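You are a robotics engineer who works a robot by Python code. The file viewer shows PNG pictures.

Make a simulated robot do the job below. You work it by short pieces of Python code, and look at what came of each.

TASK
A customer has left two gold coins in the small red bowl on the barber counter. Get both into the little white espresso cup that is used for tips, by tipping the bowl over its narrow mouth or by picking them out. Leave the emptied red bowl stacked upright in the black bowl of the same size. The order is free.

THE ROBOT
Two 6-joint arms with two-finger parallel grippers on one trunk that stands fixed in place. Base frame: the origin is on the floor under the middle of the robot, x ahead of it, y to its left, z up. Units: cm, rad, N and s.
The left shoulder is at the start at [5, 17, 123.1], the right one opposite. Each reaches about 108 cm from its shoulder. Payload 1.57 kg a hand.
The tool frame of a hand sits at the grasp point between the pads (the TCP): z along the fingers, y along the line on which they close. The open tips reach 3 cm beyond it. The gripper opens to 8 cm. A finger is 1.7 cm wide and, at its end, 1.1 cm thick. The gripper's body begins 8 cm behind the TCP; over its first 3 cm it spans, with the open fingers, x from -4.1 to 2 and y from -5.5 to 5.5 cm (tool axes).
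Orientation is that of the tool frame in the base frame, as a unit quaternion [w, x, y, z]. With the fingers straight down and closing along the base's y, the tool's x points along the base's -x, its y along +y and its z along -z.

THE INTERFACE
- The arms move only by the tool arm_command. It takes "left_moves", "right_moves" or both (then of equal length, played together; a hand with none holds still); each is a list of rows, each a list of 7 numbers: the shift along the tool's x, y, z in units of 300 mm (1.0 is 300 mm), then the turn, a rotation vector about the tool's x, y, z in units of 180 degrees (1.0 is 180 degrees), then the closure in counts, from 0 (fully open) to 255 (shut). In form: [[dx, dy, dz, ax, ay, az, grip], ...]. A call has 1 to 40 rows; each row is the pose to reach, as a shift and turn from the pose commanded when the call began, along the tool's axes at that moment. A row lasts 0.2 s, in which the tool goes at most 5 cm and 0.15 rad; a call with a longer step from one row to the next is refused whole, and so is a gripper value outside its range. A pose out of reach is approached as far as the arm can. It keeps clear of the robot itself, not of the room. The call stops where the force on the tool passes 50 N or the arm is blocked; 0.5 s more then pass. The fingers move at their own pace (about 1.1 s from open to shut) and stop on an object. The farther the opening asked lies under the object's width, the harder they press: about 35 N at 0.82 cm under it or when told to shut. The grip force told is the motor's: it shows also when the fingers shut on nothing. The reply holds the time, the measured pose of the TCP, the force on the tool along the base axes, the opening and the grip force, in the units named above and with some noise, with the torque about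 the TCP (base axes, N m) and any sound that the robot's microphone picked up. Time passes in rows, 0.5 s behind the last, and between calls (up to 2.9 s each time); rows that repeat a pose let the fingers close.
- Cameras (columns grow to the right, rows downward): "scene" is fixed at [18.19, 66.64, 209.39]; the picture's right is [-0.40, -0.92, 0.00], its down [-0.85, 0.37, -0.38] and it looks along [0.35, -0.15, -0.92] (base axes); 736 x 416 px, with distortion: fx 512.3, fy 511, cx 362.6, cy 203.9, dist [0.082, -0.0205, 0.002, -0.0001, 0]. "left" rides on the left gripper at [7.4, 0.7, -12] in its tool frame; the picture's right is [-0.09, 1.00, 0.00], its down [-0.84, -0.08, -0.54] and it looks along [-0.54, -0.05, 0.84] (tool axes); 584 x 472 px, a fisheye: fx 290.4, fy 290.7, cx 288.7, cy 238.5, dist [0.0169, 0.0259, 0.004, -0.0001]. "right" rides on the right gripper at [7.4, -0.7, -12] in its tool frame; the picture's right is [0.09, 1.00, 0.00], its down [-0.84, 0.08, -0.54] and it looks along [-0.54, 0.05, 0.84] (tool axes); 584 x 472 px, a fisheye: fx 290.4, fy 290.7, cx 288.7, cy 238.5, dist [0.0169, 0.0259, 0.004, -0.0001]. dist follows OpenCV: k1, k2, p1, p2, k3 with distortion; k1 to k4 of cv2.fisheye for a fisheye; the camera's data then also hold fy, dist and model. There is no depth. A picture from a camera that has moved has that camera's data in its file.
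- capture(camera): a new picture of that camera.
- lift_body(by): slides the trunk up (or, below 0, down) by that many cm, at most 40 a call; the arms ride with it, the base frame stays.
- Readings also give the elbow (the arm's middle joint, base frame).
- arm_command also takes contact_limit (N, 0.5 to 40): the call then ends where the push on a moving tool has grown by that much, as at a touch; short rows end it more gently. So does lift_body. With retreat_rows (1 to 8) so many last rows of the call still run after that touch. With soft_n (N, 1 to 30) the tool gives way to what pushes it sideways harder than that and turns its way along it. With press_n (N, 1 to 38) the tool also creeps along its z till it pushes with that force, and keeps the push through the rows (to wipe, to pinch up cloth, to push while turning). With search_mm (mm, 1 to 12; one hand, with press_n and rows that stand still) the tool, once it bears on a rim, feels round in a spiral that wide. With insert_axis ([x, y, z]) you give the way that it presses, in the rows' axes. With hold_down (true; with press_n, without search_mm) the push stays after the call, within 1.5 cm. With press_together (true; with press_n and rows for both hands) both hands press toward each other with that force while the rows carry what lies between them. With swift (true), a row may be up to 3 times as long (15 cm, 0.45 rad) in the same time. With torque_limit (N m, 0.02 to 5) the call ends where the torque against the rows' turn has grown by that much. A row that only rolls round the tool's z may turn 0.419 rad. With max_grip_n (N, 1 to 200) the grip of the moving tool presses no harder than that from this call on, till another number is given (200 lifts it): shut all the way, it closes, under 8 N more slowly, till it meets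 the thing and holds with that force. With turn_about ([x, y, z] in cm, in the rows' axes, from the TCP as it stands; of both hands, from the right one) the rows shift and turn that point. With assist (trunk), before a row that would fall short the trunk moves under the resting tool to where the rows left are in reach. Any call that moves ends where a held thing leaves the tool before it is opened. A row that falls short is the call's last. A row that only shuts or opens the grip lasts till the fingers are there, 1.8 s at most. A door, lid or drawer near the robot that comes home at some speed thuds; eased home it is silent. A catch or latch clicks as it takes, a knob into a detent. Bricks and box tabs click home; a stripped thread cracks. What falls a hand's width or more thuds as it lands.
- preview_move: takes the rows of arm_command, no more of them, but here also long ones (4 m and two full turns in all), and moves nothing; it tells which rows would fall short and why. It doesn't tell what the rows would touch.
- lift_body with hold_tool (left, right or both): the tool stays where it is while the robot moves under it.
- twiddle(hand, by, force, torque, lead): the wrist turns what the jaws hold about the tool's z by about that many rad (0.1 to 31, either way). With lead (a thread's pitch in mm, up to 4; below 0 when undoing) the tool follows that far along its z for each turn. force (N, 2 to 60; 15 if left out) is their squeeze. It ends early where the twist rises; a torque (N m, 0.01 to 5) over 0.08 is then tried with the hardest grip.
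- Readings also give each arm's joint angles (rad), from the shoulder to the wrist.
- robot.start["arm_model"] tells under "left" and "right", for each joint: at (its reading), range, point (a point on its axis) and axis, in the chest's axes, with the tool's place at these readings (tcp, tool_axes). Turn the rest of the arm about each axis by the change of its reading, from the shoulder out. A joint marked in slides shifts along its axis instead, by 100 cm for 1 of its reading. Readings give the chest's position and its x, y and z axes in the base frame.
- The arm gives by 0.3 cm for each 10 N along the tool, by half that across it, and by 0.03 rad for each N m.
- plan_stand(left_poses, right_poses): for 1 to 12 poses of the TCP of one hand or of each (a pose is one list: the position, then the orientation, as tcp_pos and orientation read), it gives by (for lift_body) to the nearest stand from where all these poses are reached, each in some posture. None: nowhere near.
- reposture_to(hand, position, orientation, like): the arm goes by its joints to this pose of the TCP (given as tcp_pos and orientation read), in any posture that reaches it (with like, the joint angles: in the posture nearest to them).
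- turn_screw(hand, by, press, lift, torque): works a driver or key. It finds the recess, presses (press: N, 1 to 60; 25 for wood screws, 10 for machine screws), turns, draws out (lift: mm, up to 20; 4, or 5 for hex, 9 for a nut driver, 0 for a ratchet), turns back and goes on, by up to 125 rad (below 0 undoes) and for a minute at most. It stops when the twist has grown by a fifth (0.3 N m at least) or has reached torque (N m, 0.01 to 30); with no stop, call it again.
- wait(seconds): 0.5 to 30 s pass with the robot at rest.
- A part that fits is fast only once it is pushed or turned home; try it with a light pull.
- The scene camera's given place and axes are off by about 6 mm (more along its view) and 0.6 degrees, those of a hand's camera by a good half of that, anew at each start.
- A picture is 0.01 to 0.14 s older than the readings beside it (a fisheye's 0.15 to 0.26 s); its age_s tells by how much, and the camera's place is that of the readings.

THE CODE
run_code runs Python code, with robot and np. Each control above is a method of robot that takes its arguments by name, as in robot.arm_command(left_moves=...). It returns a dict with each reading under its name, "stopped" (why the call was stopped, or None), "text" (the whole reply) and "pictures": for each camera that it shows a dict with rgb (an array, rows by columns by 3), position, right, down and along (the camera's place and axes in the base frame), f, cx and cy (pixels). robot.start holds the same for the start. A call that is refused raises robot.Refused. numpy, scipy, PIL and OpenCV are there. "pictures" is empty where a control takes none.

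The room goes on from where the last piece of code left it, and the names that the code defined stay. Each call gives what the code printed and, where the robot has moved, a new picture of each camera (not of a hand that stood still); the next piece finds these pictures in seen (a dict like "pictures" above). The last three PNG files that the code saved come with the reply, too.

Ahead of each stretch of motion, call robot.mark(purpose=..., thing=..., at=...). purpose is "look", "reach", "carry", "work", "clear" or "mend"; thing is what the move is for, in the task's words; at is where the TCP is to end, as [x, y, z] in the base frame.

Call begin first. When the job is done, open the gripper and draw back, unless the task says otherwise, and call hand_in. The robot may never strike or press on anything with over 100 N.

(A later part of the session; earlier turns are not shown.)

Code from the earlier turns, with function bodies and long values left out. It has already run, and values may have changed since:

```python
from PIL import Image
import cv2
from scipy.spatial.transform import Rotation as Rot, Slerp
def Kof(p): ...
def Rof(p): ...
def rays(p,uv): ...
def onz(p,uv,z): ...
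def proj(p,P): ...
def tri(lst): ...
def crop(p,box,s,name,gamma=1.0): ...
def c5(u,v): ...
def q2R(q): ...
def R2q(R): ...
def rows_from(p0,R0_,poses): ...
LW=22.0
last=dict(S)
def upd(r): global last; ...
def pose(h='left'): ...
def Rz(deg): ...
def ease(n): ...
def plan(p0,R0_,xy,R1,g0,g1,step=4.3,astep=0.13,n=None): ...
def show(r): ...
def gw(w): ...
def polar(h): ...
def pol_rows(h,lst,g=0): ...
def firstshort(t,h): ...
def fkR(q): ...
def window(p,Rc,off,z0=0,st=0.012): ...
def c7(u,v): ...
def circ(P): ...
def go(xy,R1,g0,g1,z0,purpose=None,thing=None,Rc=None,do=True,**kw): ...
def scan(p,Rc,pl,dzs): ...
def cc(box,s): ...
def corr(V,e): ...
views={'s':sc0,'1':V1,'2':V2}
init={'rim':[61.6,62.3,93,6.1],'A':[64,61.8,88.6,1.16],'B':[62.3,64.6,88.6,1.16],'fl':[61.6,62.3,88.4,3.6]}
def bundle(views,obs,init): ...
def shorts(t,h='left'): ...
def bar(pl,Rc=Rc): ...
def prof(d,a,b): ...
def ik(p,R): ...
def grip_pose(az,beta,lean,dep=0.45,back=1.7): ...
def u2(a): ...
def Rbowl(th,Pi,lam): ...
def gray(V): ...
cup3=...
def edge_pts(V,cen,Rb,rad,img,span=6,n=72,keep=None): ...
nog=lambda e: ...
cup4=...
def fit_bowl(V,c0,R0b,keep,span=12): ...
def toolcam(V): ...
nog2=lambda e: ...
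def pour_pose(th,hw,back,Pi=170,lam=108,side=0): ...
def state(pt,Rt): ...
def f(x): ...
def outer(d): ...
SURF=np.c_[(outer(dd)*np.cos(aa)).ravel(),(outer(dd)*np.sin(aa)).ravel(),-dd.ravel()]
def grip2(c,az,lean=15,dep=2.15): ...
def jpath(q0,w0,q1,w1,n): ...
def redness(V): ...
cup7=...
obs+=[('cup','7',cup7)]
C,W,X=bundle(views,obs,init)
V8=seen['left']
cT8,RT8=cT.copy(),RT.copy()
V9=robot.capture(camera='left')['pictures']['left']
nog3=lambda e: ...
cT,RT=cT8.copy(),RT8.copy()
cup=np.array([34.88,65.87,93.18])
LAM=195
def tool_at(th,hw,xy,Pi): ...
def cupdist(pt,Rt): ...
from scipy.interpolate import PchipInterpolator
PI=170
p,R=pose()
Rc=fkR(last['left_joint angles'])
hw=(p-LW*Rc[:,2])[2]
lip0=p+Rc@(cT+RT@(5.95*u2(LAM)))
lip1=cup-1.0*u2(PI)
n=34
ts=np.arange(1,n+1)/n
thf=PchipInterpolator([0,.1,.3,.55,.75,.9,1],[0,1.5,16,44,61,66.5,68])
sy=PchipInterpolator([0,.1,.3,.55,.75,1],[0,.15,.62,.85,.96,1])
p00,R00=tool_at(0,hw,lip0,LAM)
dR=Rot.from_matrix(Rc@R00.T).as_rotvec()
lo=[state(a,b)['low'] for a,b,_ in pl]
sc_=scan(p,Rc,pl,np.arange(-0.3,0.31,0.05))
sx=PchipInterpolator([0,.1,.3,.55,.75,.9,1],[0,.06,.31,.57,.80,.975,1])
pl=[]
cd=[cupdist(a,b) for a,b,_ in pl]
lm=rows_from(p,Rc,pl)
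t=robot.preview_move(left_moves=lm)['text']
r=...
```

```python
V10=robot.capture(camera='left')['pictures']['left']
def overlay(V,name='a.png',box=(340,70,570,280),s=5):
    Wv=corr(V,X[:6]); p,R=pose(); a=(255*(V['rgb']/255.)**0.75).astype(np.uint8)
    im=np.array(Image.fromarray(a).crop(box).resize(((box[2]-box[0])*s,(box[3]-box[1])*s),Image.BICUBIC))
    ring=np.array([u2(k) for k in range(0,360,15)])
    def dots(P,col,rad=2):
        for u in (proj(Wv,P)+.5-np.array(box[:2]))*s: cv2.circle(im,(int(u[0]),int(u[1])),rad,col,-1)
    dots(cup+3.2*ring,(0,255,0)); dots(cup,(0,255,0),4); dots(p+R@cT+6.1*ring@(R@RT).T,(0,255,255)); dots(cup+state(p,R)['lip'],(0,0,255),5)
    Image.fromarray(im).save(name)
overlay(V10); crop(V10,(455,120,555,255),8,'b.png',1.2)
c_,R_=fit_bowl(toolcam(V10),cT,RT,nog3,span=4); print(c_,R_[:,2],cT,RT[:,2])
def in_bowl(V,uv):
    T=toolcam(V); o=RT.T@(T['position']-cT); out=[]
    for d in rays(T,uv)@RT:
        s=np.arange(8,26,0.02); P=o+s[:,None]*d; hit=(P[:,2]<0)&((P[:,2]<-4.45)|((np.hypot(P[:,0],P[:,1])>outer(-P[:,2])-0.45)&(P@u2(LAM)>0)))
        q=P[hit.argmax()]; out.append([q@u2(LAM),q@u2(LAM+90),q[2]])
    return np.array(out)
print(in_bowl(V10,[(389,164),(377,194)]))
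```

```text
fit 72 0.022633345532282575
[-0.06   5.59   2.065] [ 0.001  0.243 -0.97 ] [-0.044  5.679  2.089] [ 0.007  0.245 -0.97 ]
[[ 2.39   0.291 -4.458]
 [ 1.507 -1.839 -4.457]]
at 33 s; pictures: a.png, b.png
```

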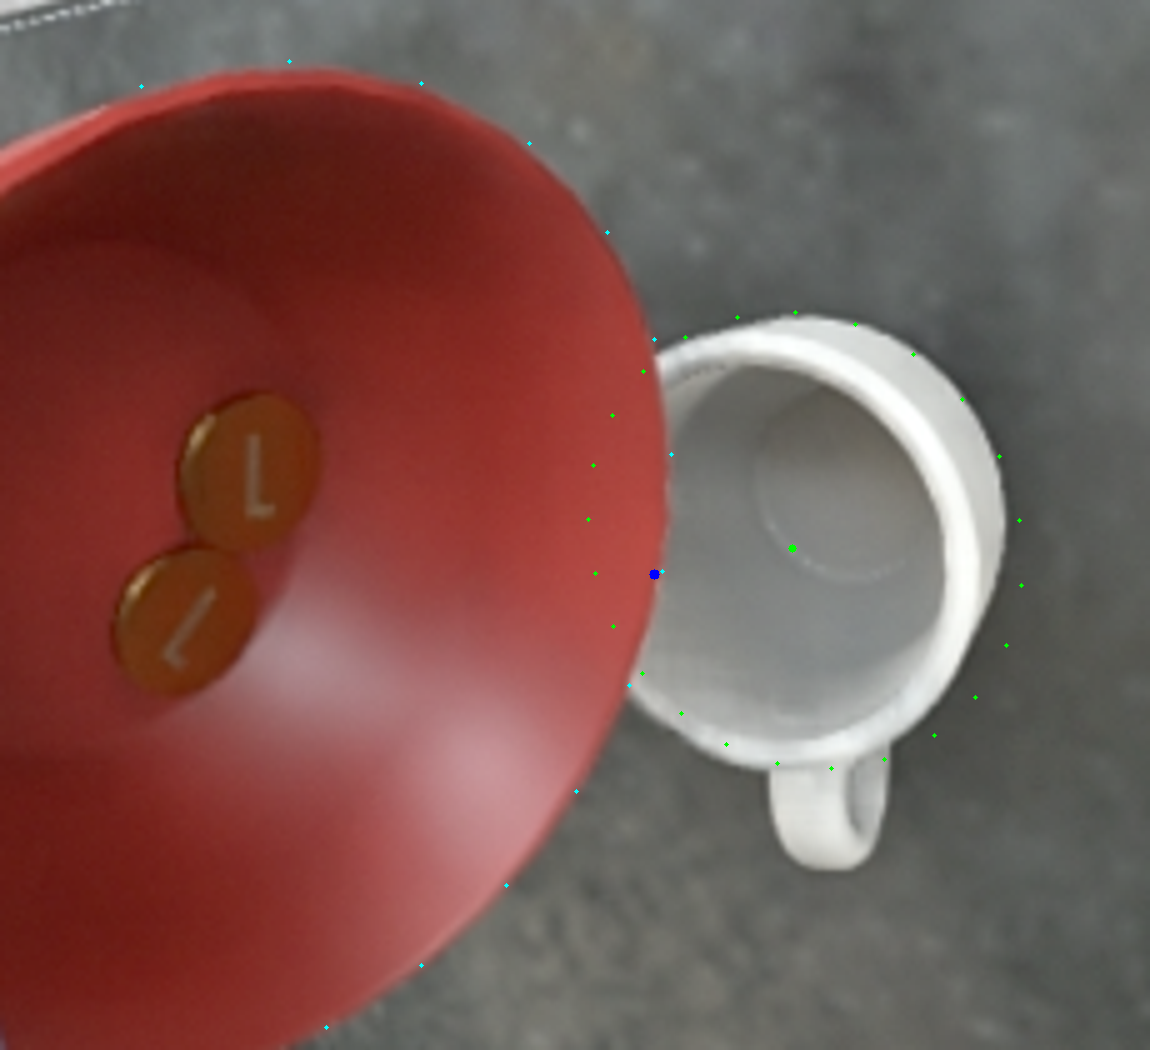

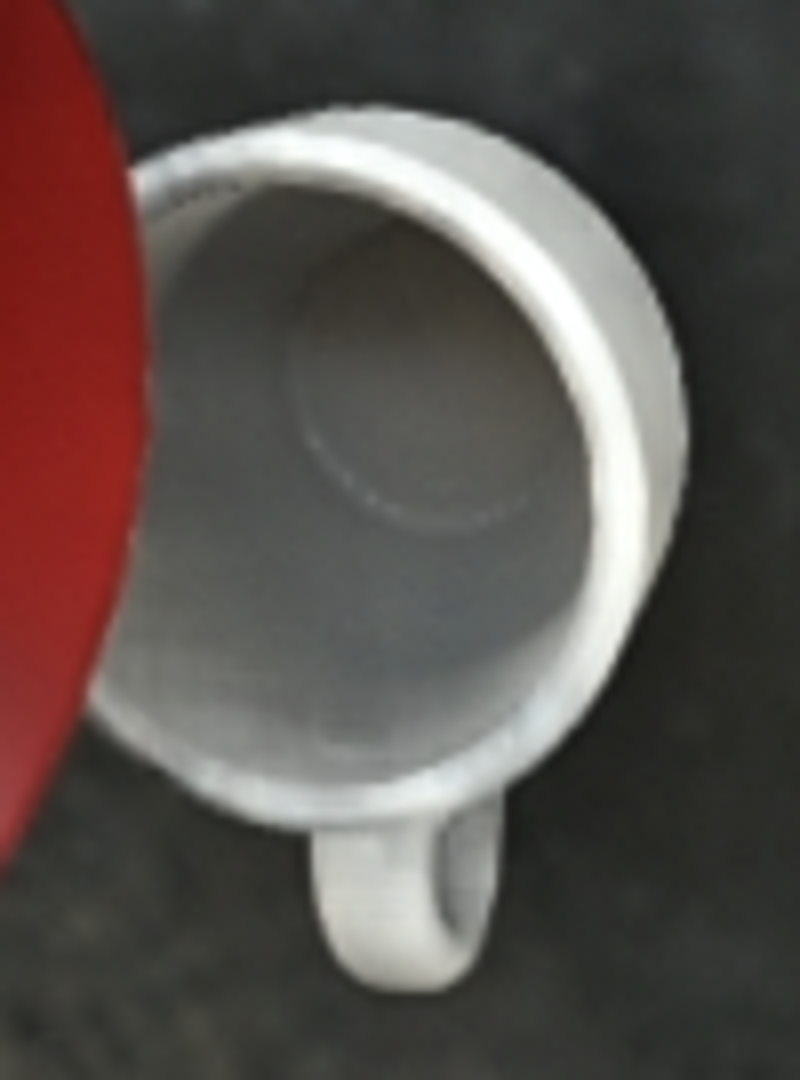

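```python
b8=cc((455,120),8)
cup10=[b8(*x) for x in [(135,172),(205,138),(280,125),(380,142),(480,192),(565,280),(625,390),(647,490),(637,600),(590,705),(520,775),(300,830),(200,800),(100,725)]]
Wv=corr(V10,X[:6])
for z in (92.6,92.9,93.2,93.5): print(z,circ(onz(Wv,cup10,z)))
Xold=X.copy()
views['10']=V10; obs+=[('cup','10',cup10)]
C2,W2,X2=bundle(views,obs,init)
for k,uv in (('3',cup3),('4',cup4),('7',cup7),('10',cup10)):
    print(k,circ(onz(corr(views[k],X2[:6]),uv,C2['cup'][2])),circ(onz(corr(views[k],X[:6]),uv,93.18)))
print(V10['position'],seen['left']['position'],V10['along'],seen['left']['along'])
```

```text
92.6 [35.558 66.256  3.229  0.022]
92.9 [35.461 66.165  3.182  0.022]
93.2 [35.364 66.075  3.136  0.021]
93.5 [35.267 65.984  3.09   0.021]
cost 95.4723674960649 368 hand [ 0.057  0.065  0.587 -0.012 -0.008  0.005] scene [-0.001 -0.206  1.368 -0.001  0.005 -0.004] [ 0.077 -0.06 ]
rim [61.936 61.993 92.693  6.089]
A [64.337 61.484 88.322  1.169]
B [62.732 64.294 88.199  1.157]
fl [61.95  61.951 88.131  3.626]
cup [35.198 65.884 93.378  3.148]
blk [52.1   90.072 92.508  6.034]
rim2 [57.286 60.332 92.745  6.033]
3 [35.241 65.846  3.149  0.04 ] [35.06  65.835  3.17   0.04 ]
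4 [35.004 65.886  3.179  0.043] [34.607 65.982  3.232  0.046]
7 [35.122 65.57   3.227  0.092] [34.991 65.575  3.226  0.084]
10 [35.256 66.028  3.115  0.022] [35.371 66.081  3.139  0.021]
[ 28.4   59.56 113.76] [ 28.4   59.56 113.76] [ 0.793  0.402 -0.457] [ 0.793  0.402 -0.457]
at 33 s; pictures: none, as the robot has not moved
```

```python
cup=np.array([35.36,66.08,93.2])
def best_dz(p,Rc,pl):
    s=scan(p,Rc,pl,np.arange(-0.4,0.41,0.05)); ok=[d for d,k in s if k is None]
    return (float(np.mean(ok)),(min(ok),max(ok))) if ok else (None,s)
def level_dz(p,Rc,g):
    return best_dz(p,Rc,[(p+np.array([1.0,0,0]),Rc,g)])
def tip(th1,back,side,n=6):
    p,R=pose(); Rc=fkR(last['left_joint angles']); hw=(p-LW*Rc[:,2])[2]; lipT=cT+RT@(5.95*u2(LAM))
    dz,wd=level_dz(p,Rc,255); print('dz',dz,wd)
    l0=p+Rc@lipT; l1=cup-back*u2(PI)+side*u2(PI+90); sl=Slerp([0,1],Rot.from_matrix([Rc,Rbowl(th1,PI,LAM)@RT.T])); pl=[]
    for s in np.arange(1,n+1)/n:
        Rt=sl(s).as_matrix(); pt=l0+(l1-l0)*s-Rt@lipT; pt[2]=hw+LW*Rt[2,2]+dz; pl.append((pt,Rt,255))
    lm=rows_from(p,Rc,pl); t=robot.preview_move(left_moves=lm)['text']
    if 'every row' not in t: print(t); return
    robot.mark(purpose='work',thing='tip the two coins from the red bowl into the espresso cup',at=[float(x) for x in pl[-1][0]])
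    r=upd(robot.arm_command(left_moves=lm)); show(r); print(state(*pose())); return r
def sink(gap=0.6):
    p,R=pose(); d=state(p,R)['gap']-gap
    robot.mark(purpose='work',thing='tip the two coins from the red bowl into the espresso cup',at=[float(p[0]),float(p[1]),float(p[2]-d)])
    r=upd(robot.lift_body(by=-float(d))); print('sunk',d,r['stopped'],r['left_contact_force'],state(*pose()),{k:r[k] for k in r if 'sound' in k})
sink(0.75); r=tip(77,1.2,0.45,7)
overlay(robot.capture(camera='left')['pictures']['left'])
```

```text
sunk 1.5099999999999998 None [0.7, 0.1, -0.5] {'tilt': 67.9, 'lip': array([ 0.59, -0.43,  1.32]), 'gap': 0.86, 'low': 94.1} {}
dz -0.024999999999999994 (-0.35, 0.3)
stopped None
time_s 35.7
left_tcp_pos [38.47, 64.93, 108.75]
left_orientation [0.333, -0.545, 0.656, -0.402]
left_contact_force [0.5, -0.6, -0.2]
left_moment [-0.01, 0.06, 0.03]
left_grip_width 0.43
left_grasp_force 34.7
left_joint angles [1.302, 0.0, 0.056, 0.079, 1.096, -1.496, 0.04]
right_tcp_pos [78.74, -8.16, 96.9]
right_contact_force [0.3, 0.3, 0.6]
chest position [0.02, 0.08, 118.9]
left joints allow a turn about the tool's z of [2.967, -2.967]
{'tilt': 77.1, 'lip': array([ 1.1 , -0.75,  3.74]), 'gap': 3.64, 'low': 96.8}
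at 36 s; pictures: scene, right, left, a.png
```

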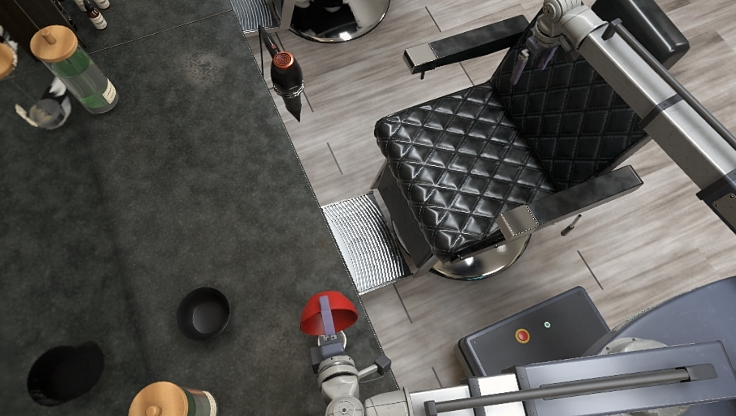

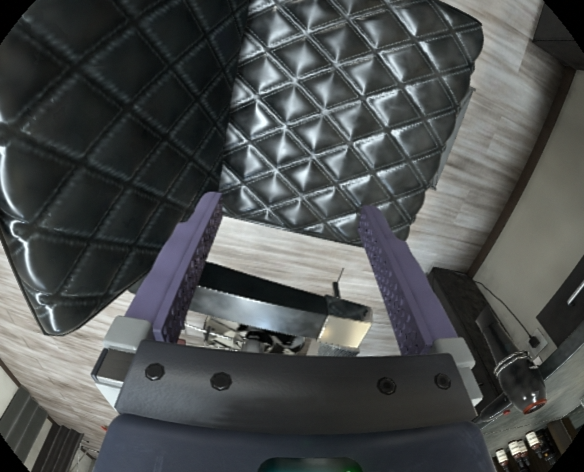

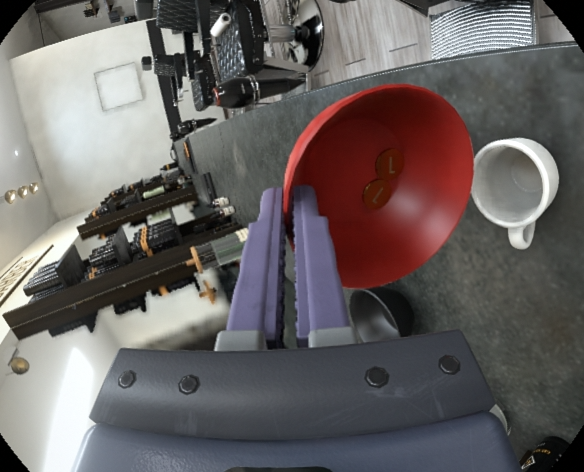

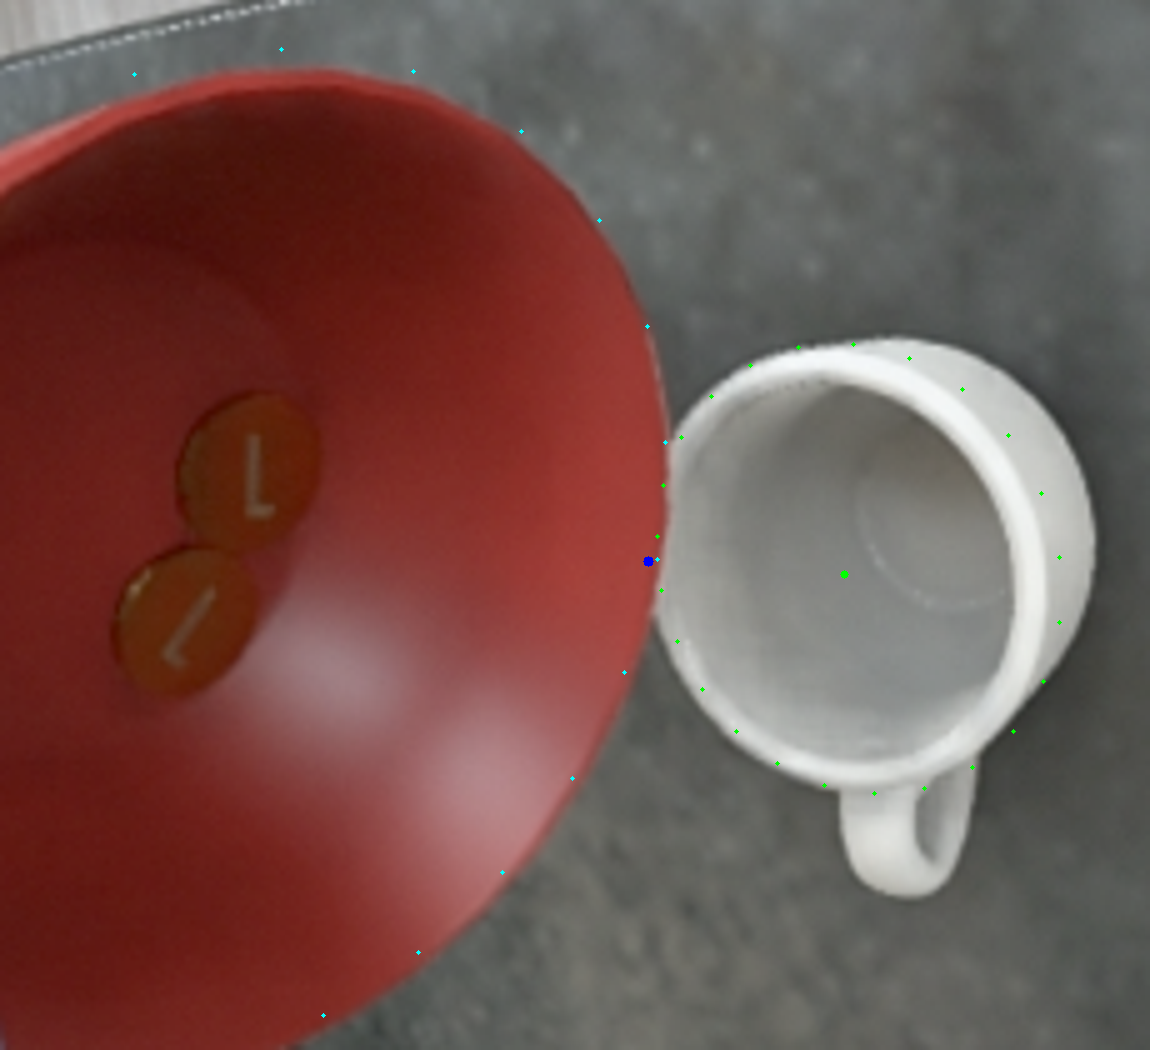

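```python
sink(0.5); r=tip(84,1.3,0.4,6)
V=robot.capture(camera='left')['pictures']['left']; overlay(V)
```

```text
sunk 3.14 None [-0.1, -0.1, -0.7] {'tilt': 77.1, 'lip': array([ 1.09, -0.78,  0.71]), 'gap': 0.61, 'low': 93.8} {}
dz -0.024999999999999994 (-0.35, 0.3)
stopped None
time_s 38.4
left_tcp_pos [37.23, 65.38, 107.94]
left_orientation [0.368, -0.525, 0.631, -0.437]
left_contact_force [-0.6, -0.4, -1.5]
left_moment [0.02, 0.04, 0.0]
left_grip_width 0.43
left_grasp_force 35.3
left_joint angles [1.346, 0.0, 0.056, 0.079, 1.216, -1.525, 0.012]
right_tcp_pos [78.65, -8.22, 93.73]
right_contact_force [-0.8, -0.3, 0.3]
chest position [0.07, 0.13, 115.58]
left joints allow a turn about the tool's z of [2.967, -2.967]
{'tilt': 83.8, 'lip': array([ 1.24, -0.51,  2.77]), 'gap': 2.83, 'low': 95.8}
at 38 s; pictures: scene, right, left, a.png
```

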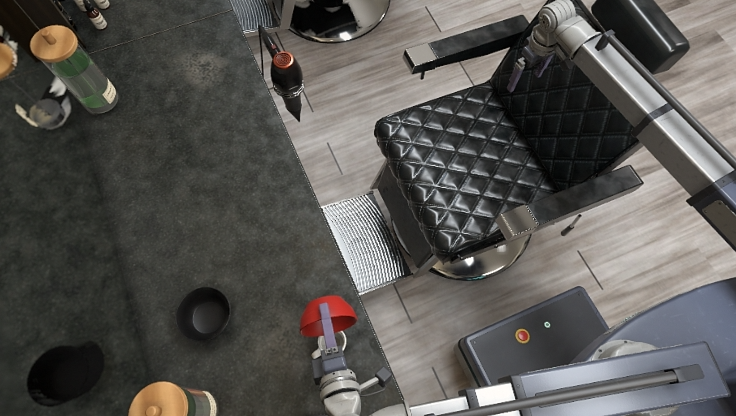

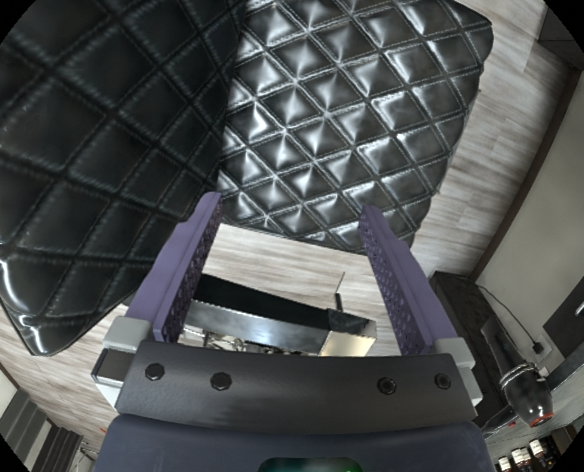

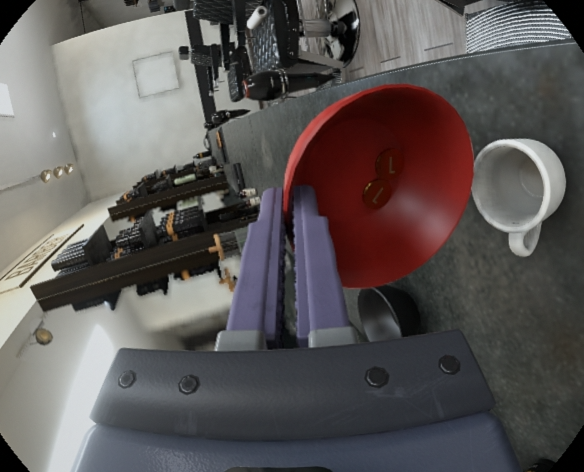

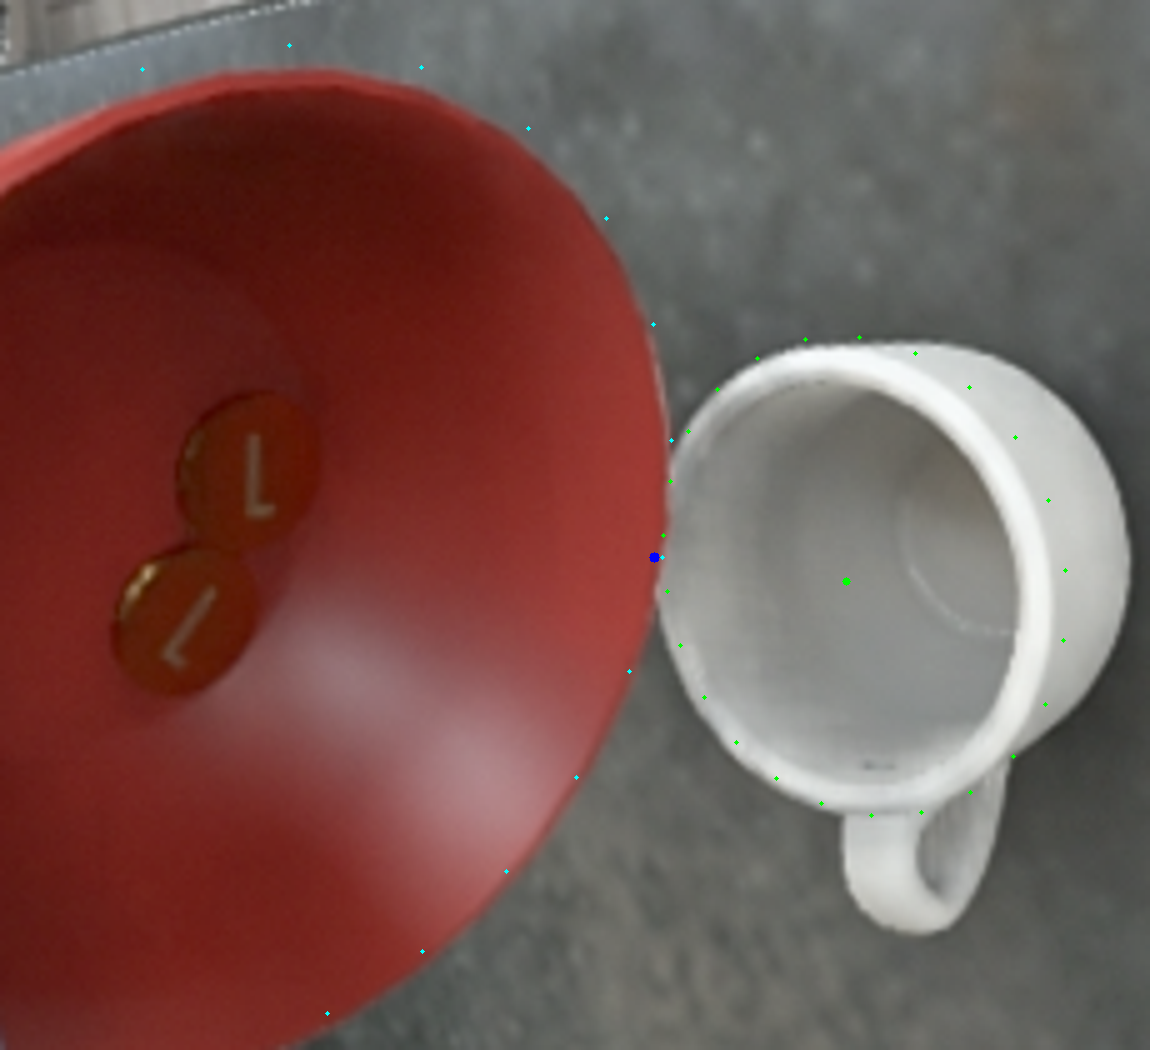

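```python
cup=np.array([35.5,66.1,93.2])
sink(0.45); r=tip(91,1.25,0.45,6)
V=robot.capture(camera='left')['pictures']['left']; overlay(V,box=(350,70,580,280))
```

```text
sunk 2.4 None [0.6, -0.5, -0.1] {'tilt': 83.7, 'lip': array([ 1.05, -0.41,  0.4 ]), 'gap': 0.51, 'low': 93.5} {}
dz -0.05 (-0.4, 0.3)
stopped None
time_s 40.9
left_tcp_pos [35.92, 65.46, 108.23]
left_orientation [0.398, -0.5, 0.604, -0.476]
left_contact_force [-0.3, -0.2, -0.5]
left_moment [0.04, -0.02, 0.0]
left_grip_width 0.43
left_grasp_force 34.5
left_joint angles [1.386, 0.0, 0.054, 0.077, 1.339, -1.569, -0.005]
right_tcp_pos [78.63, -8.21, 91.31]
right_contact_force [0.1, -0.2, -1.3]
chest position [-0.04, 0.11, 113.35]
left joints allow a turn about the tool's z of [2.967, -2.967]
{'tilt': 90.9, 'lip': array([ 1.24, -0.72,  3.07]), 'gap': 3.22, 'low': 96.1}
at 41 s; pictures: scene, right, left, a.png
```

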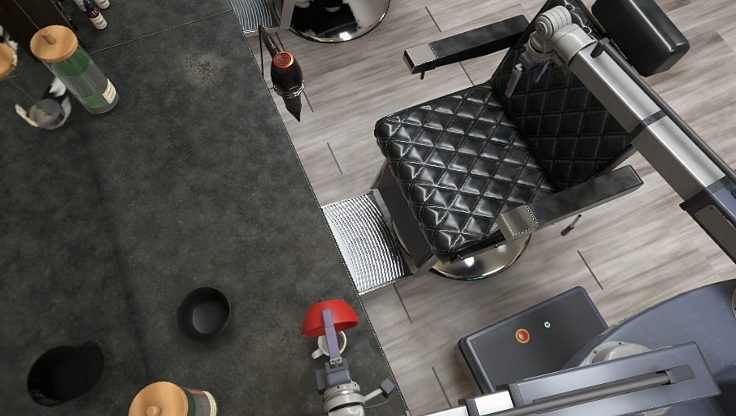

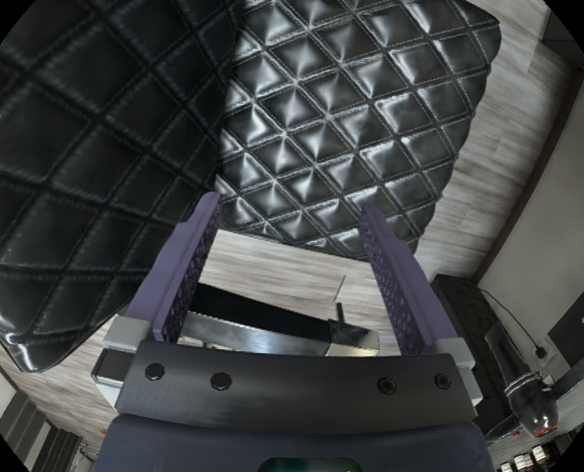

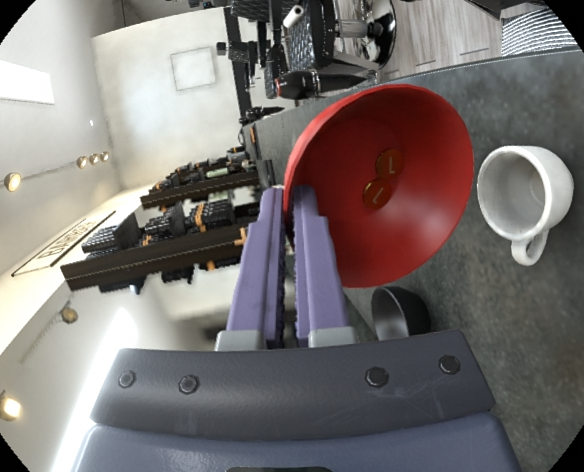

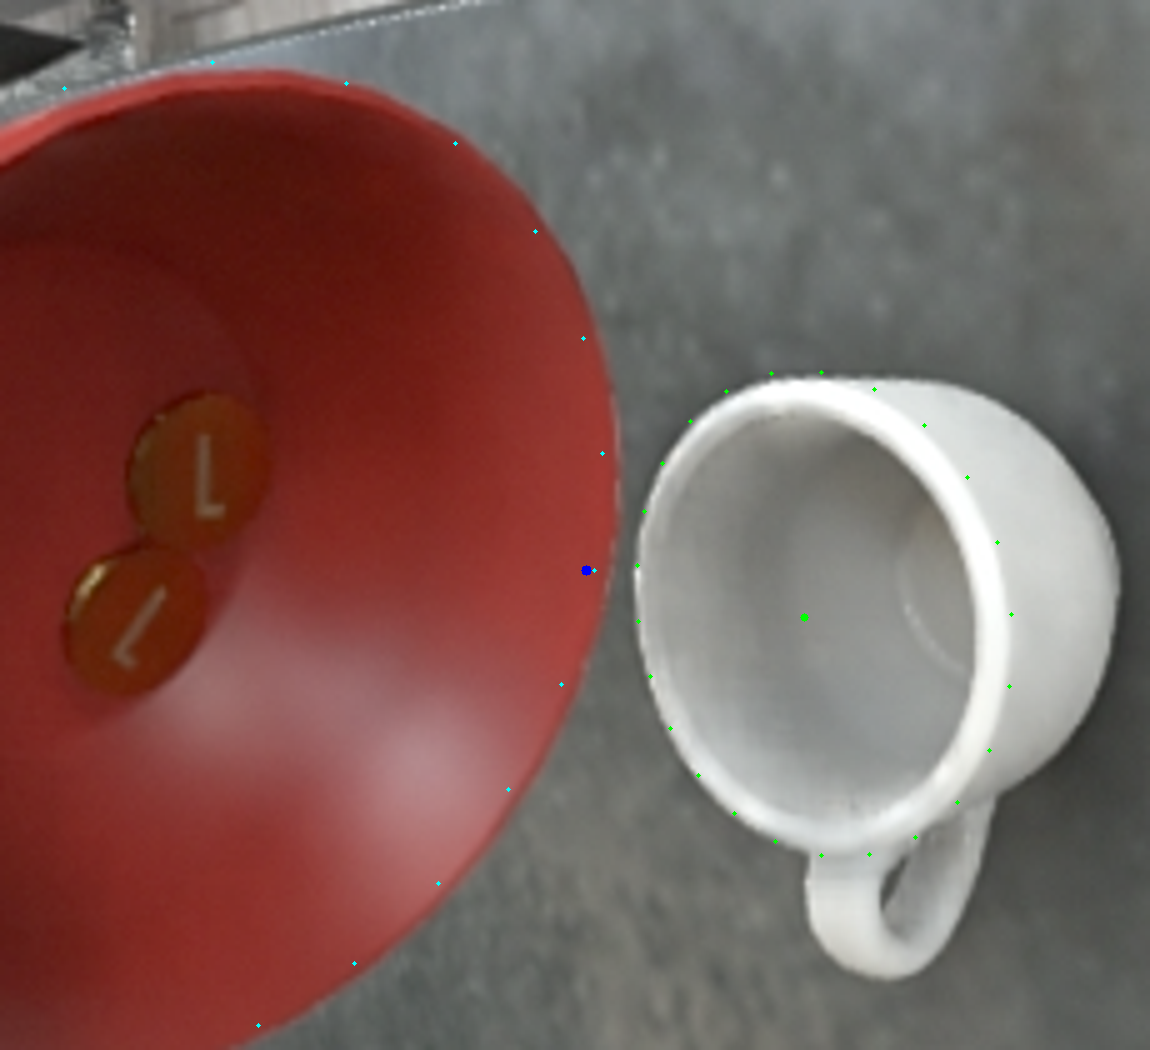

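```python
sink(0.4); r=tip(96.5,1.3,0.45,5)
V=robot.capture(camera='left')['pictures']['left']; overlay(V,box=(354,70,584,280))
```

```text
sunk 2.8200000000000003 None [0.6, -0.3, 0.2] {'tilt': 90.9, 'lip': array([ 1.05, -0.81,  0.29]), 'gap': 0.44, 'low': 93.3} {}
dz -0.05 (-0.4, 0.3)
stopped None
time_s 43.3
left_tcp_pos [34.8, 65.71, 107.48]
left_orientation [0.422, -0.481, 0.579, -0.505]
left_contact_force [0.1, -0.1, -0.1]
left_moment [-0.02, 0.04, 0.01]
left_grip_width 0.43
left_grasp_force 35.2
left_joint angles [1.414, 0.0, 0.056, 0.077, 1.436, -1.597, -0.007]
right_tcp_pos [78.61, -8.14, 88.54]
right_contact_force [-0.2, 0.8, 0.1]
chest position [-0.07, 0.2, 110.58]
left joints allow a turn about the tool's z of [2.967, -2.967]
{'tilt': 96.5, 'lip': array([ 1.26, -0.69,  2.46]), 'gap': 2.62, 'low': 95.5}
at 43 s; pictures: scene, right, left, a.png
```

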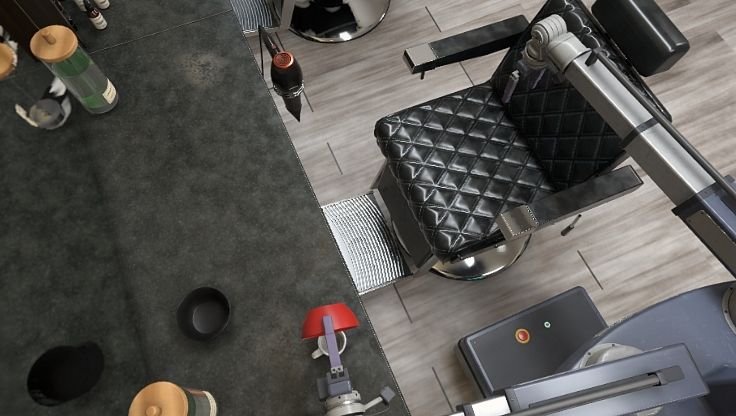

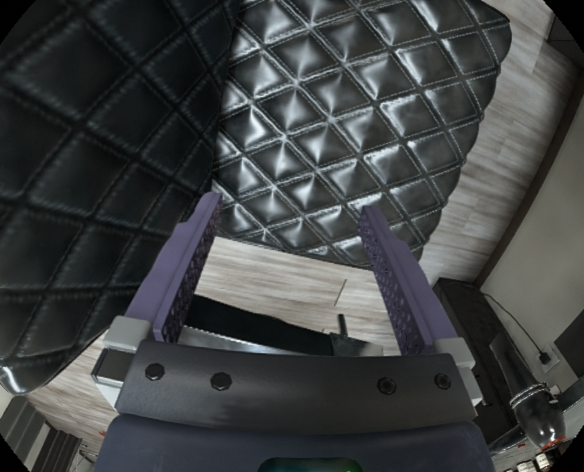

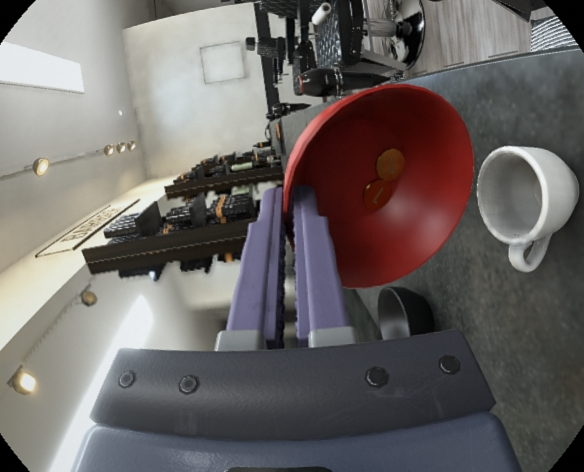

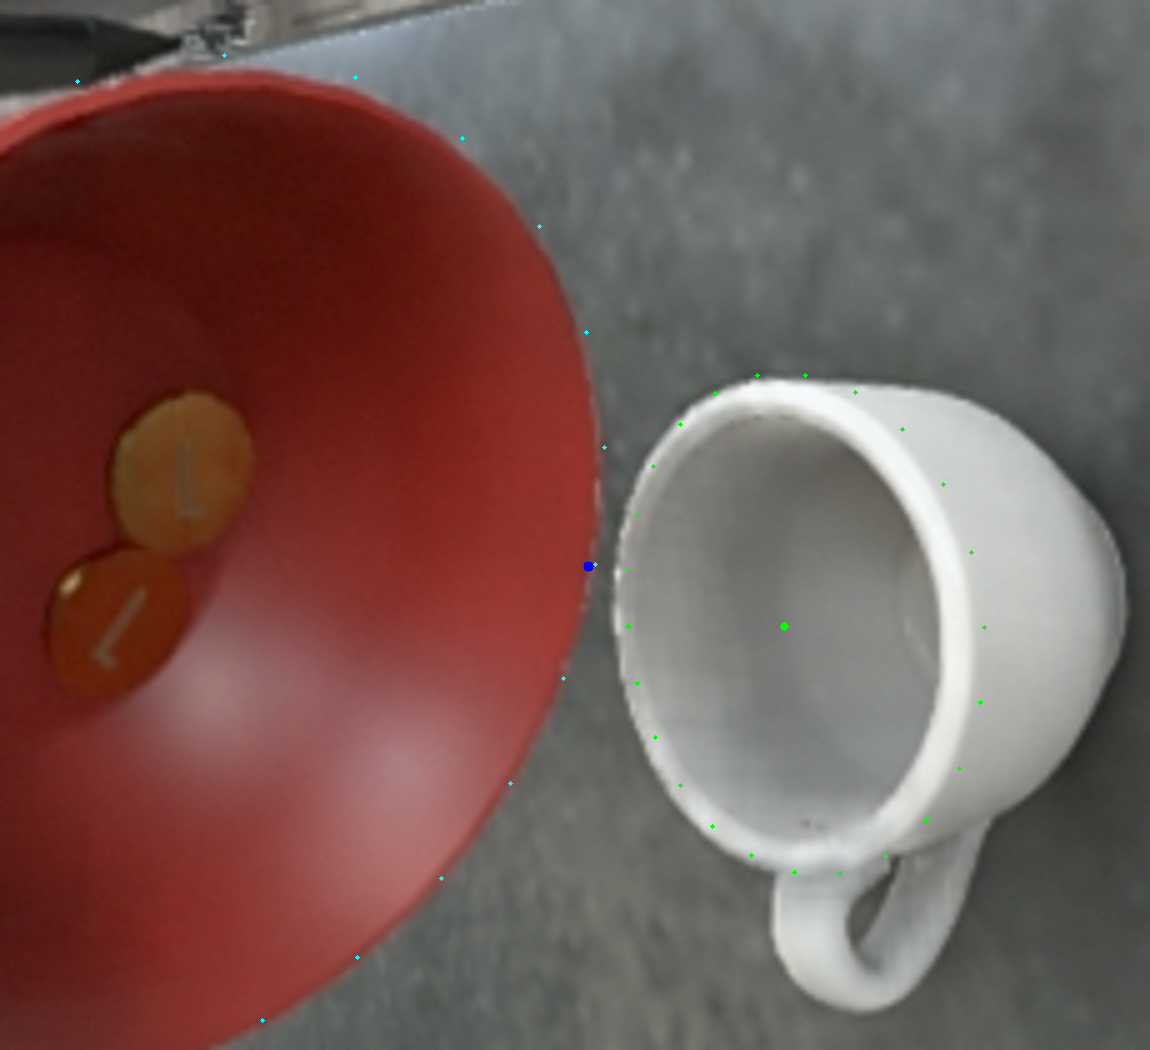

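```python
V=robot.capture(camera='left')['pictures']['left']; overlay(V,'b.png',box=(354,70,584,280),s=3)
sink(0.4); show(last)
V=robot.capture(camera='left')['pictures']['left']; overlay(V,box=(354,70,584,280))
```

```text
sunk 2.22 None [0.0, 0.6, -1.1] {'tilt': 96.8, 'lip': array([ 1.32, -0.76,  0.26]), 'gap': 0.41, 'low': 93.3} {}
stopped None
time_s 44.1
left_tcp_pos [34.8, 65.63, 105.27]
left_orientation [0.424, -0.48, 0.578, -0.506]
left_contact_force [0.0, 0.6, -1.1]
left_moment [-0.02, -0.01, 0.03]
left_grip_width 0.43
left_grasp_force 35.2
left_joint angles [1.414, 0.0, 0.056, 0.077, 1.44, -1.595, -0.007]
right_tcp_pos [78.68, -8.18, 86.13]
right_contact_force [0.5, -0.7, -0.3]
chest position [-0.08, 0.01, 108.2]
at 44 s; pictures: scene, right, left, b.png, a.png
```

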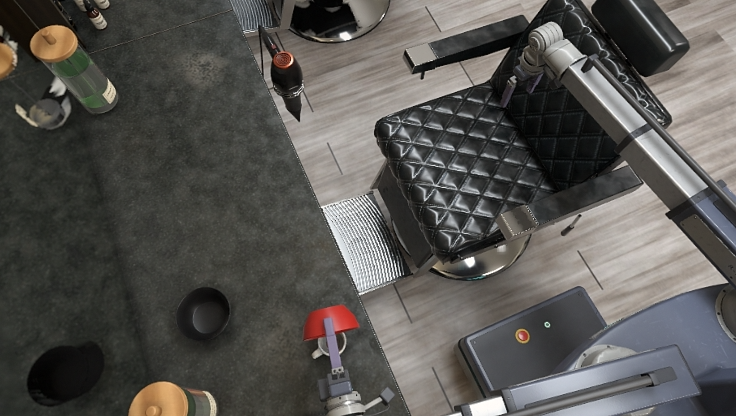

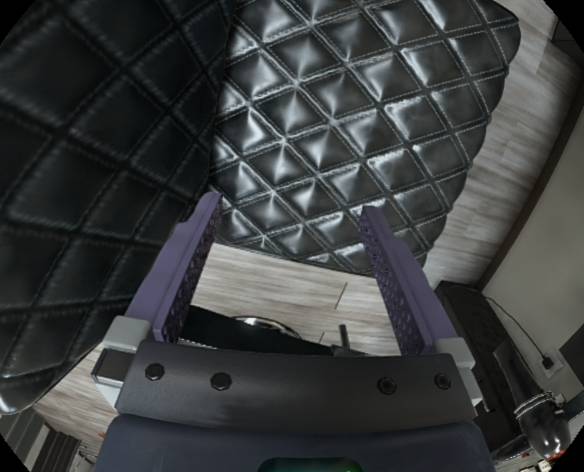

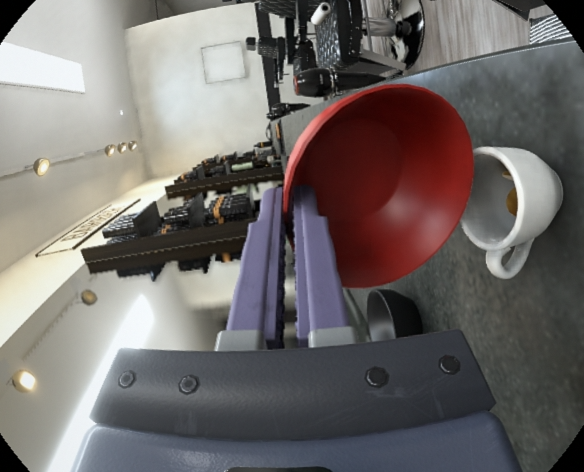

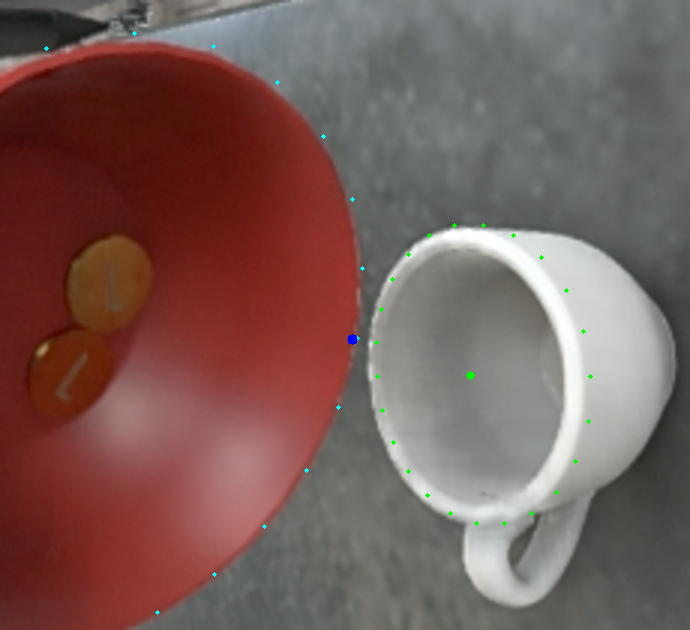

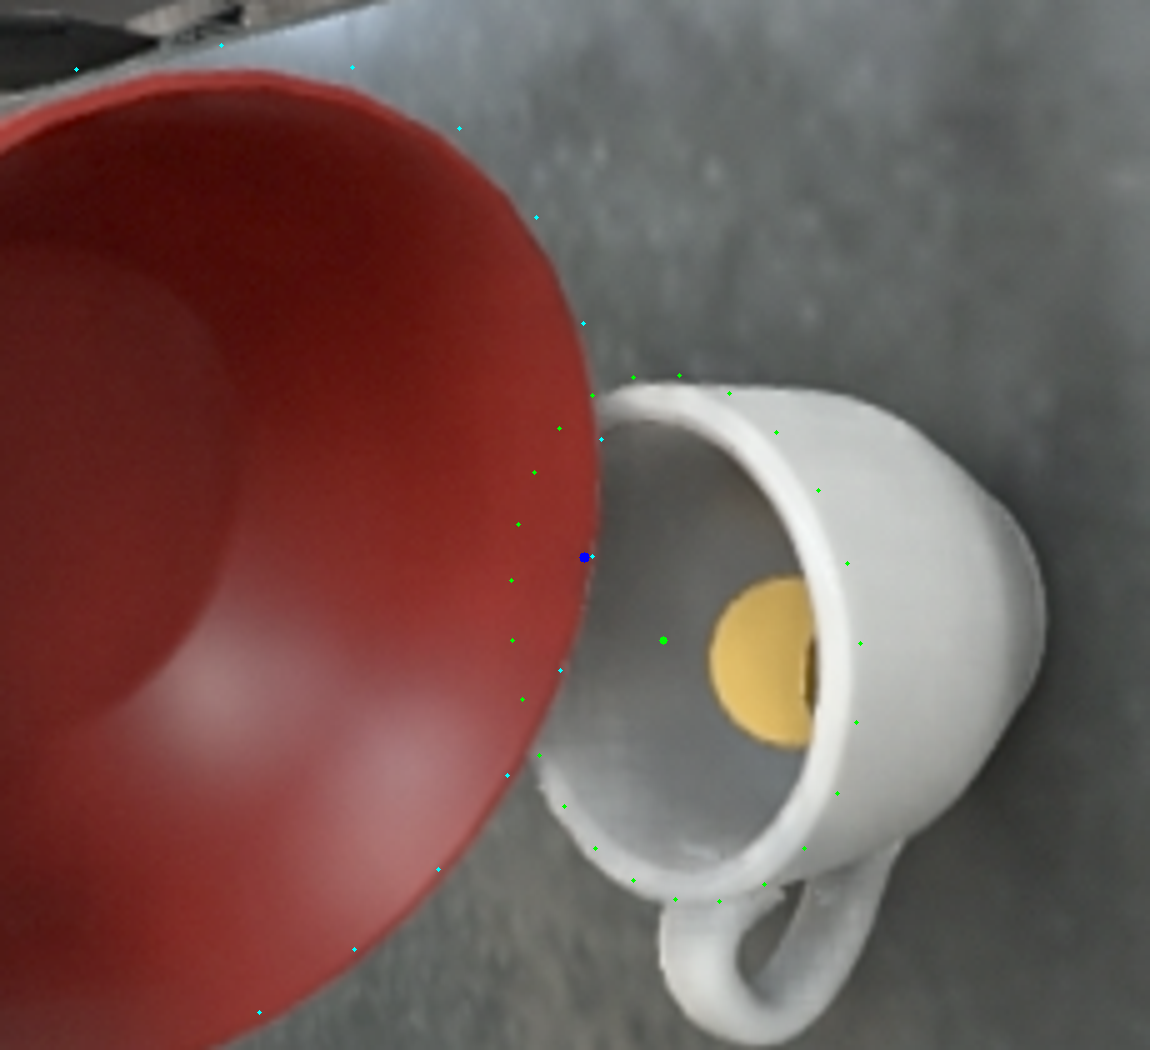

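```python
blk=np.array([52.0,90.15,92.55])
def stack_pose(c,hw,yw=-70):
    Rt=Rz(yw)@RT.T; pt=c-Rt@cT; pt[2]=hw+LW*Rt[2,2]; return pt,Rt
p,R=pose(); hw=(p-LW*R[:,2])[2]
ps,Rs=stack_pose(blk,116)
robot.mark(purpose='carry',thing='emptied red bowl, into the black bowl',at=[float(x) for x in ps])
r=upd(robot.lift_body(by=float(125.2-hw))); print(r['stopped'],r['left_grip_width'],r['chest position'])
Vc=robot.capture(camera='left')['pictures']['left']; Image.fromarray(Vc['rgb']).save('c.png')
if r['stopped'] is None:
    p,R=pose(); hw=r['chest position'][2]-0.05; print(hw,(p-LW*R[:,2])[2])
    ps,Rs=stack_pose(blk,hw); qs,ws=ik(ps,Rs); print(ps,qs)
    r=upd(robot.reposture_to(hand='left',position=[float(x) for x in ps],orientation=[float(x) for x in R2q(Rs)],like=[float(x) for x in qs])); show(r)
    p,R=pose(); print(p+R@cT,(R@RT)[:,2])
```

```text
None 0.43 [-0.06, 0.15, 125.47]
125.42 125.36313088268508
[ 55.407  85.189 104.09 ] [ 0.872  0.     0.216  0.216 -0.241 -1.513 -0.257]
stopped None
time_s 50.0
left_tcp_pos [55.41, 85.2, 103.86]
left_orientation [-0.04, -0.297, 0.947, 0.115]
left_contact_force [-0.1, -0.6, -0.2]
left_moment [-0.05, -0.02, 0.02]
left_grip_width 0.43
left_grasp_force 35.1
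left_joint angles [0.873, 0.0, 0.206, 0.227, -0.237, -1.515, -0.258]
right_tcp_pos [78.6, -8.23, 103.22]
right_contact_force [0.1, 0.2, -0.8]
chest position [0.08, 0.12, 125.29]
[ 52.002  90.158 103.204] [-0.001  0.003  1.   ]
at 50 s; pictures: scene, right, left, c.png
```

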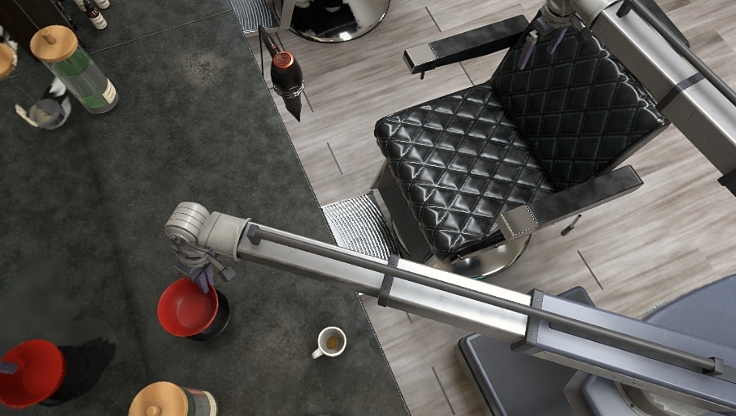

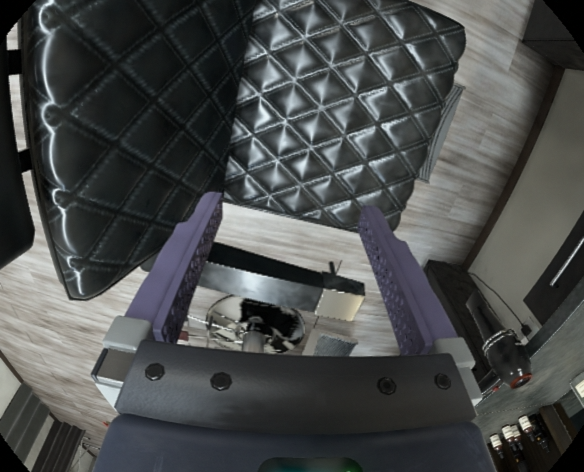

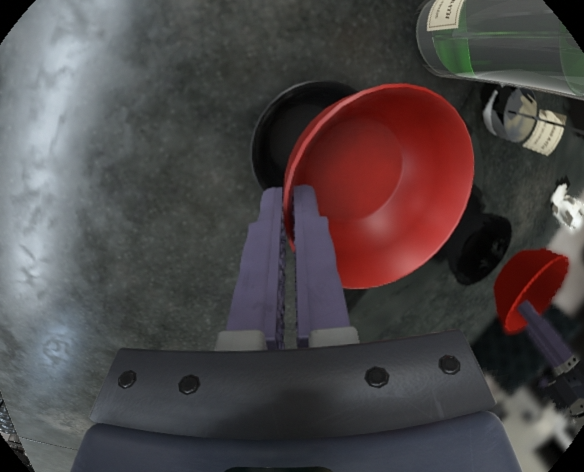

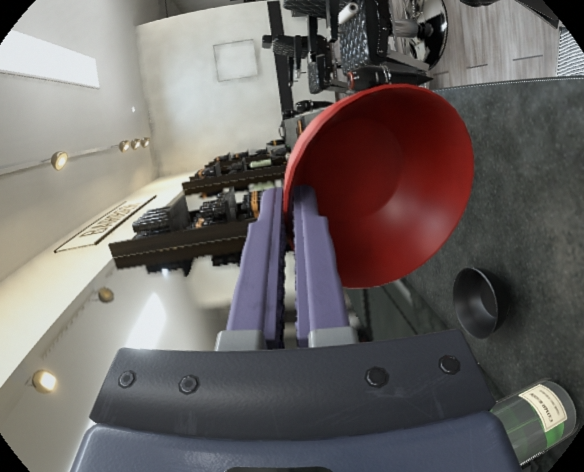

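```python
V=seen['left']; Wv=corr(V,X[:6])
def ov2(V,Wv,box,s,name,items,g=0.6):
    a=(255*(V['rgb']/255.)**g).astype(np.uint8); im=np.array(Image.fromarray(a).crop(box).resize(((box[2]-box[0])*s,(box[3]-box[1])*s),Image.BICUBIC))
    ring=np.array([u2(k) for k in range(0,360,10)])
    for c,rad,col in items:
        for u in (proj(Wv,c+rad*ring)+.5-np.array(box[:2]))*s: cv2.circle(im,(int(u[0]),int(u[1])),2,col,-1)
    Image.fromarray(im).save(name)
ov2(V,Wv,(235,65,395,215),7,'a.png',[(blk,6.08,(0,255,0))])
scs=np.mean([robot.capture(camera='scene')['pictures']['scene']['rgb'].astype(float) for _ in range(6)],0).astype(np.uint8); Vs=dict(seen['scene']); Vs['rgb']=scs
ov2(Vs,corr(Vs,X[6:12]),(145,265,245,350),11,'b.png',[(blk,6.08,(0,255,0)),(p+R@cT,6.1,(0,255,255))])
crop(scs,(305,320,355,365),20,'c.png',0.9)
```

```text
at 50 s; pictures: a.png, b.png, c.png
```

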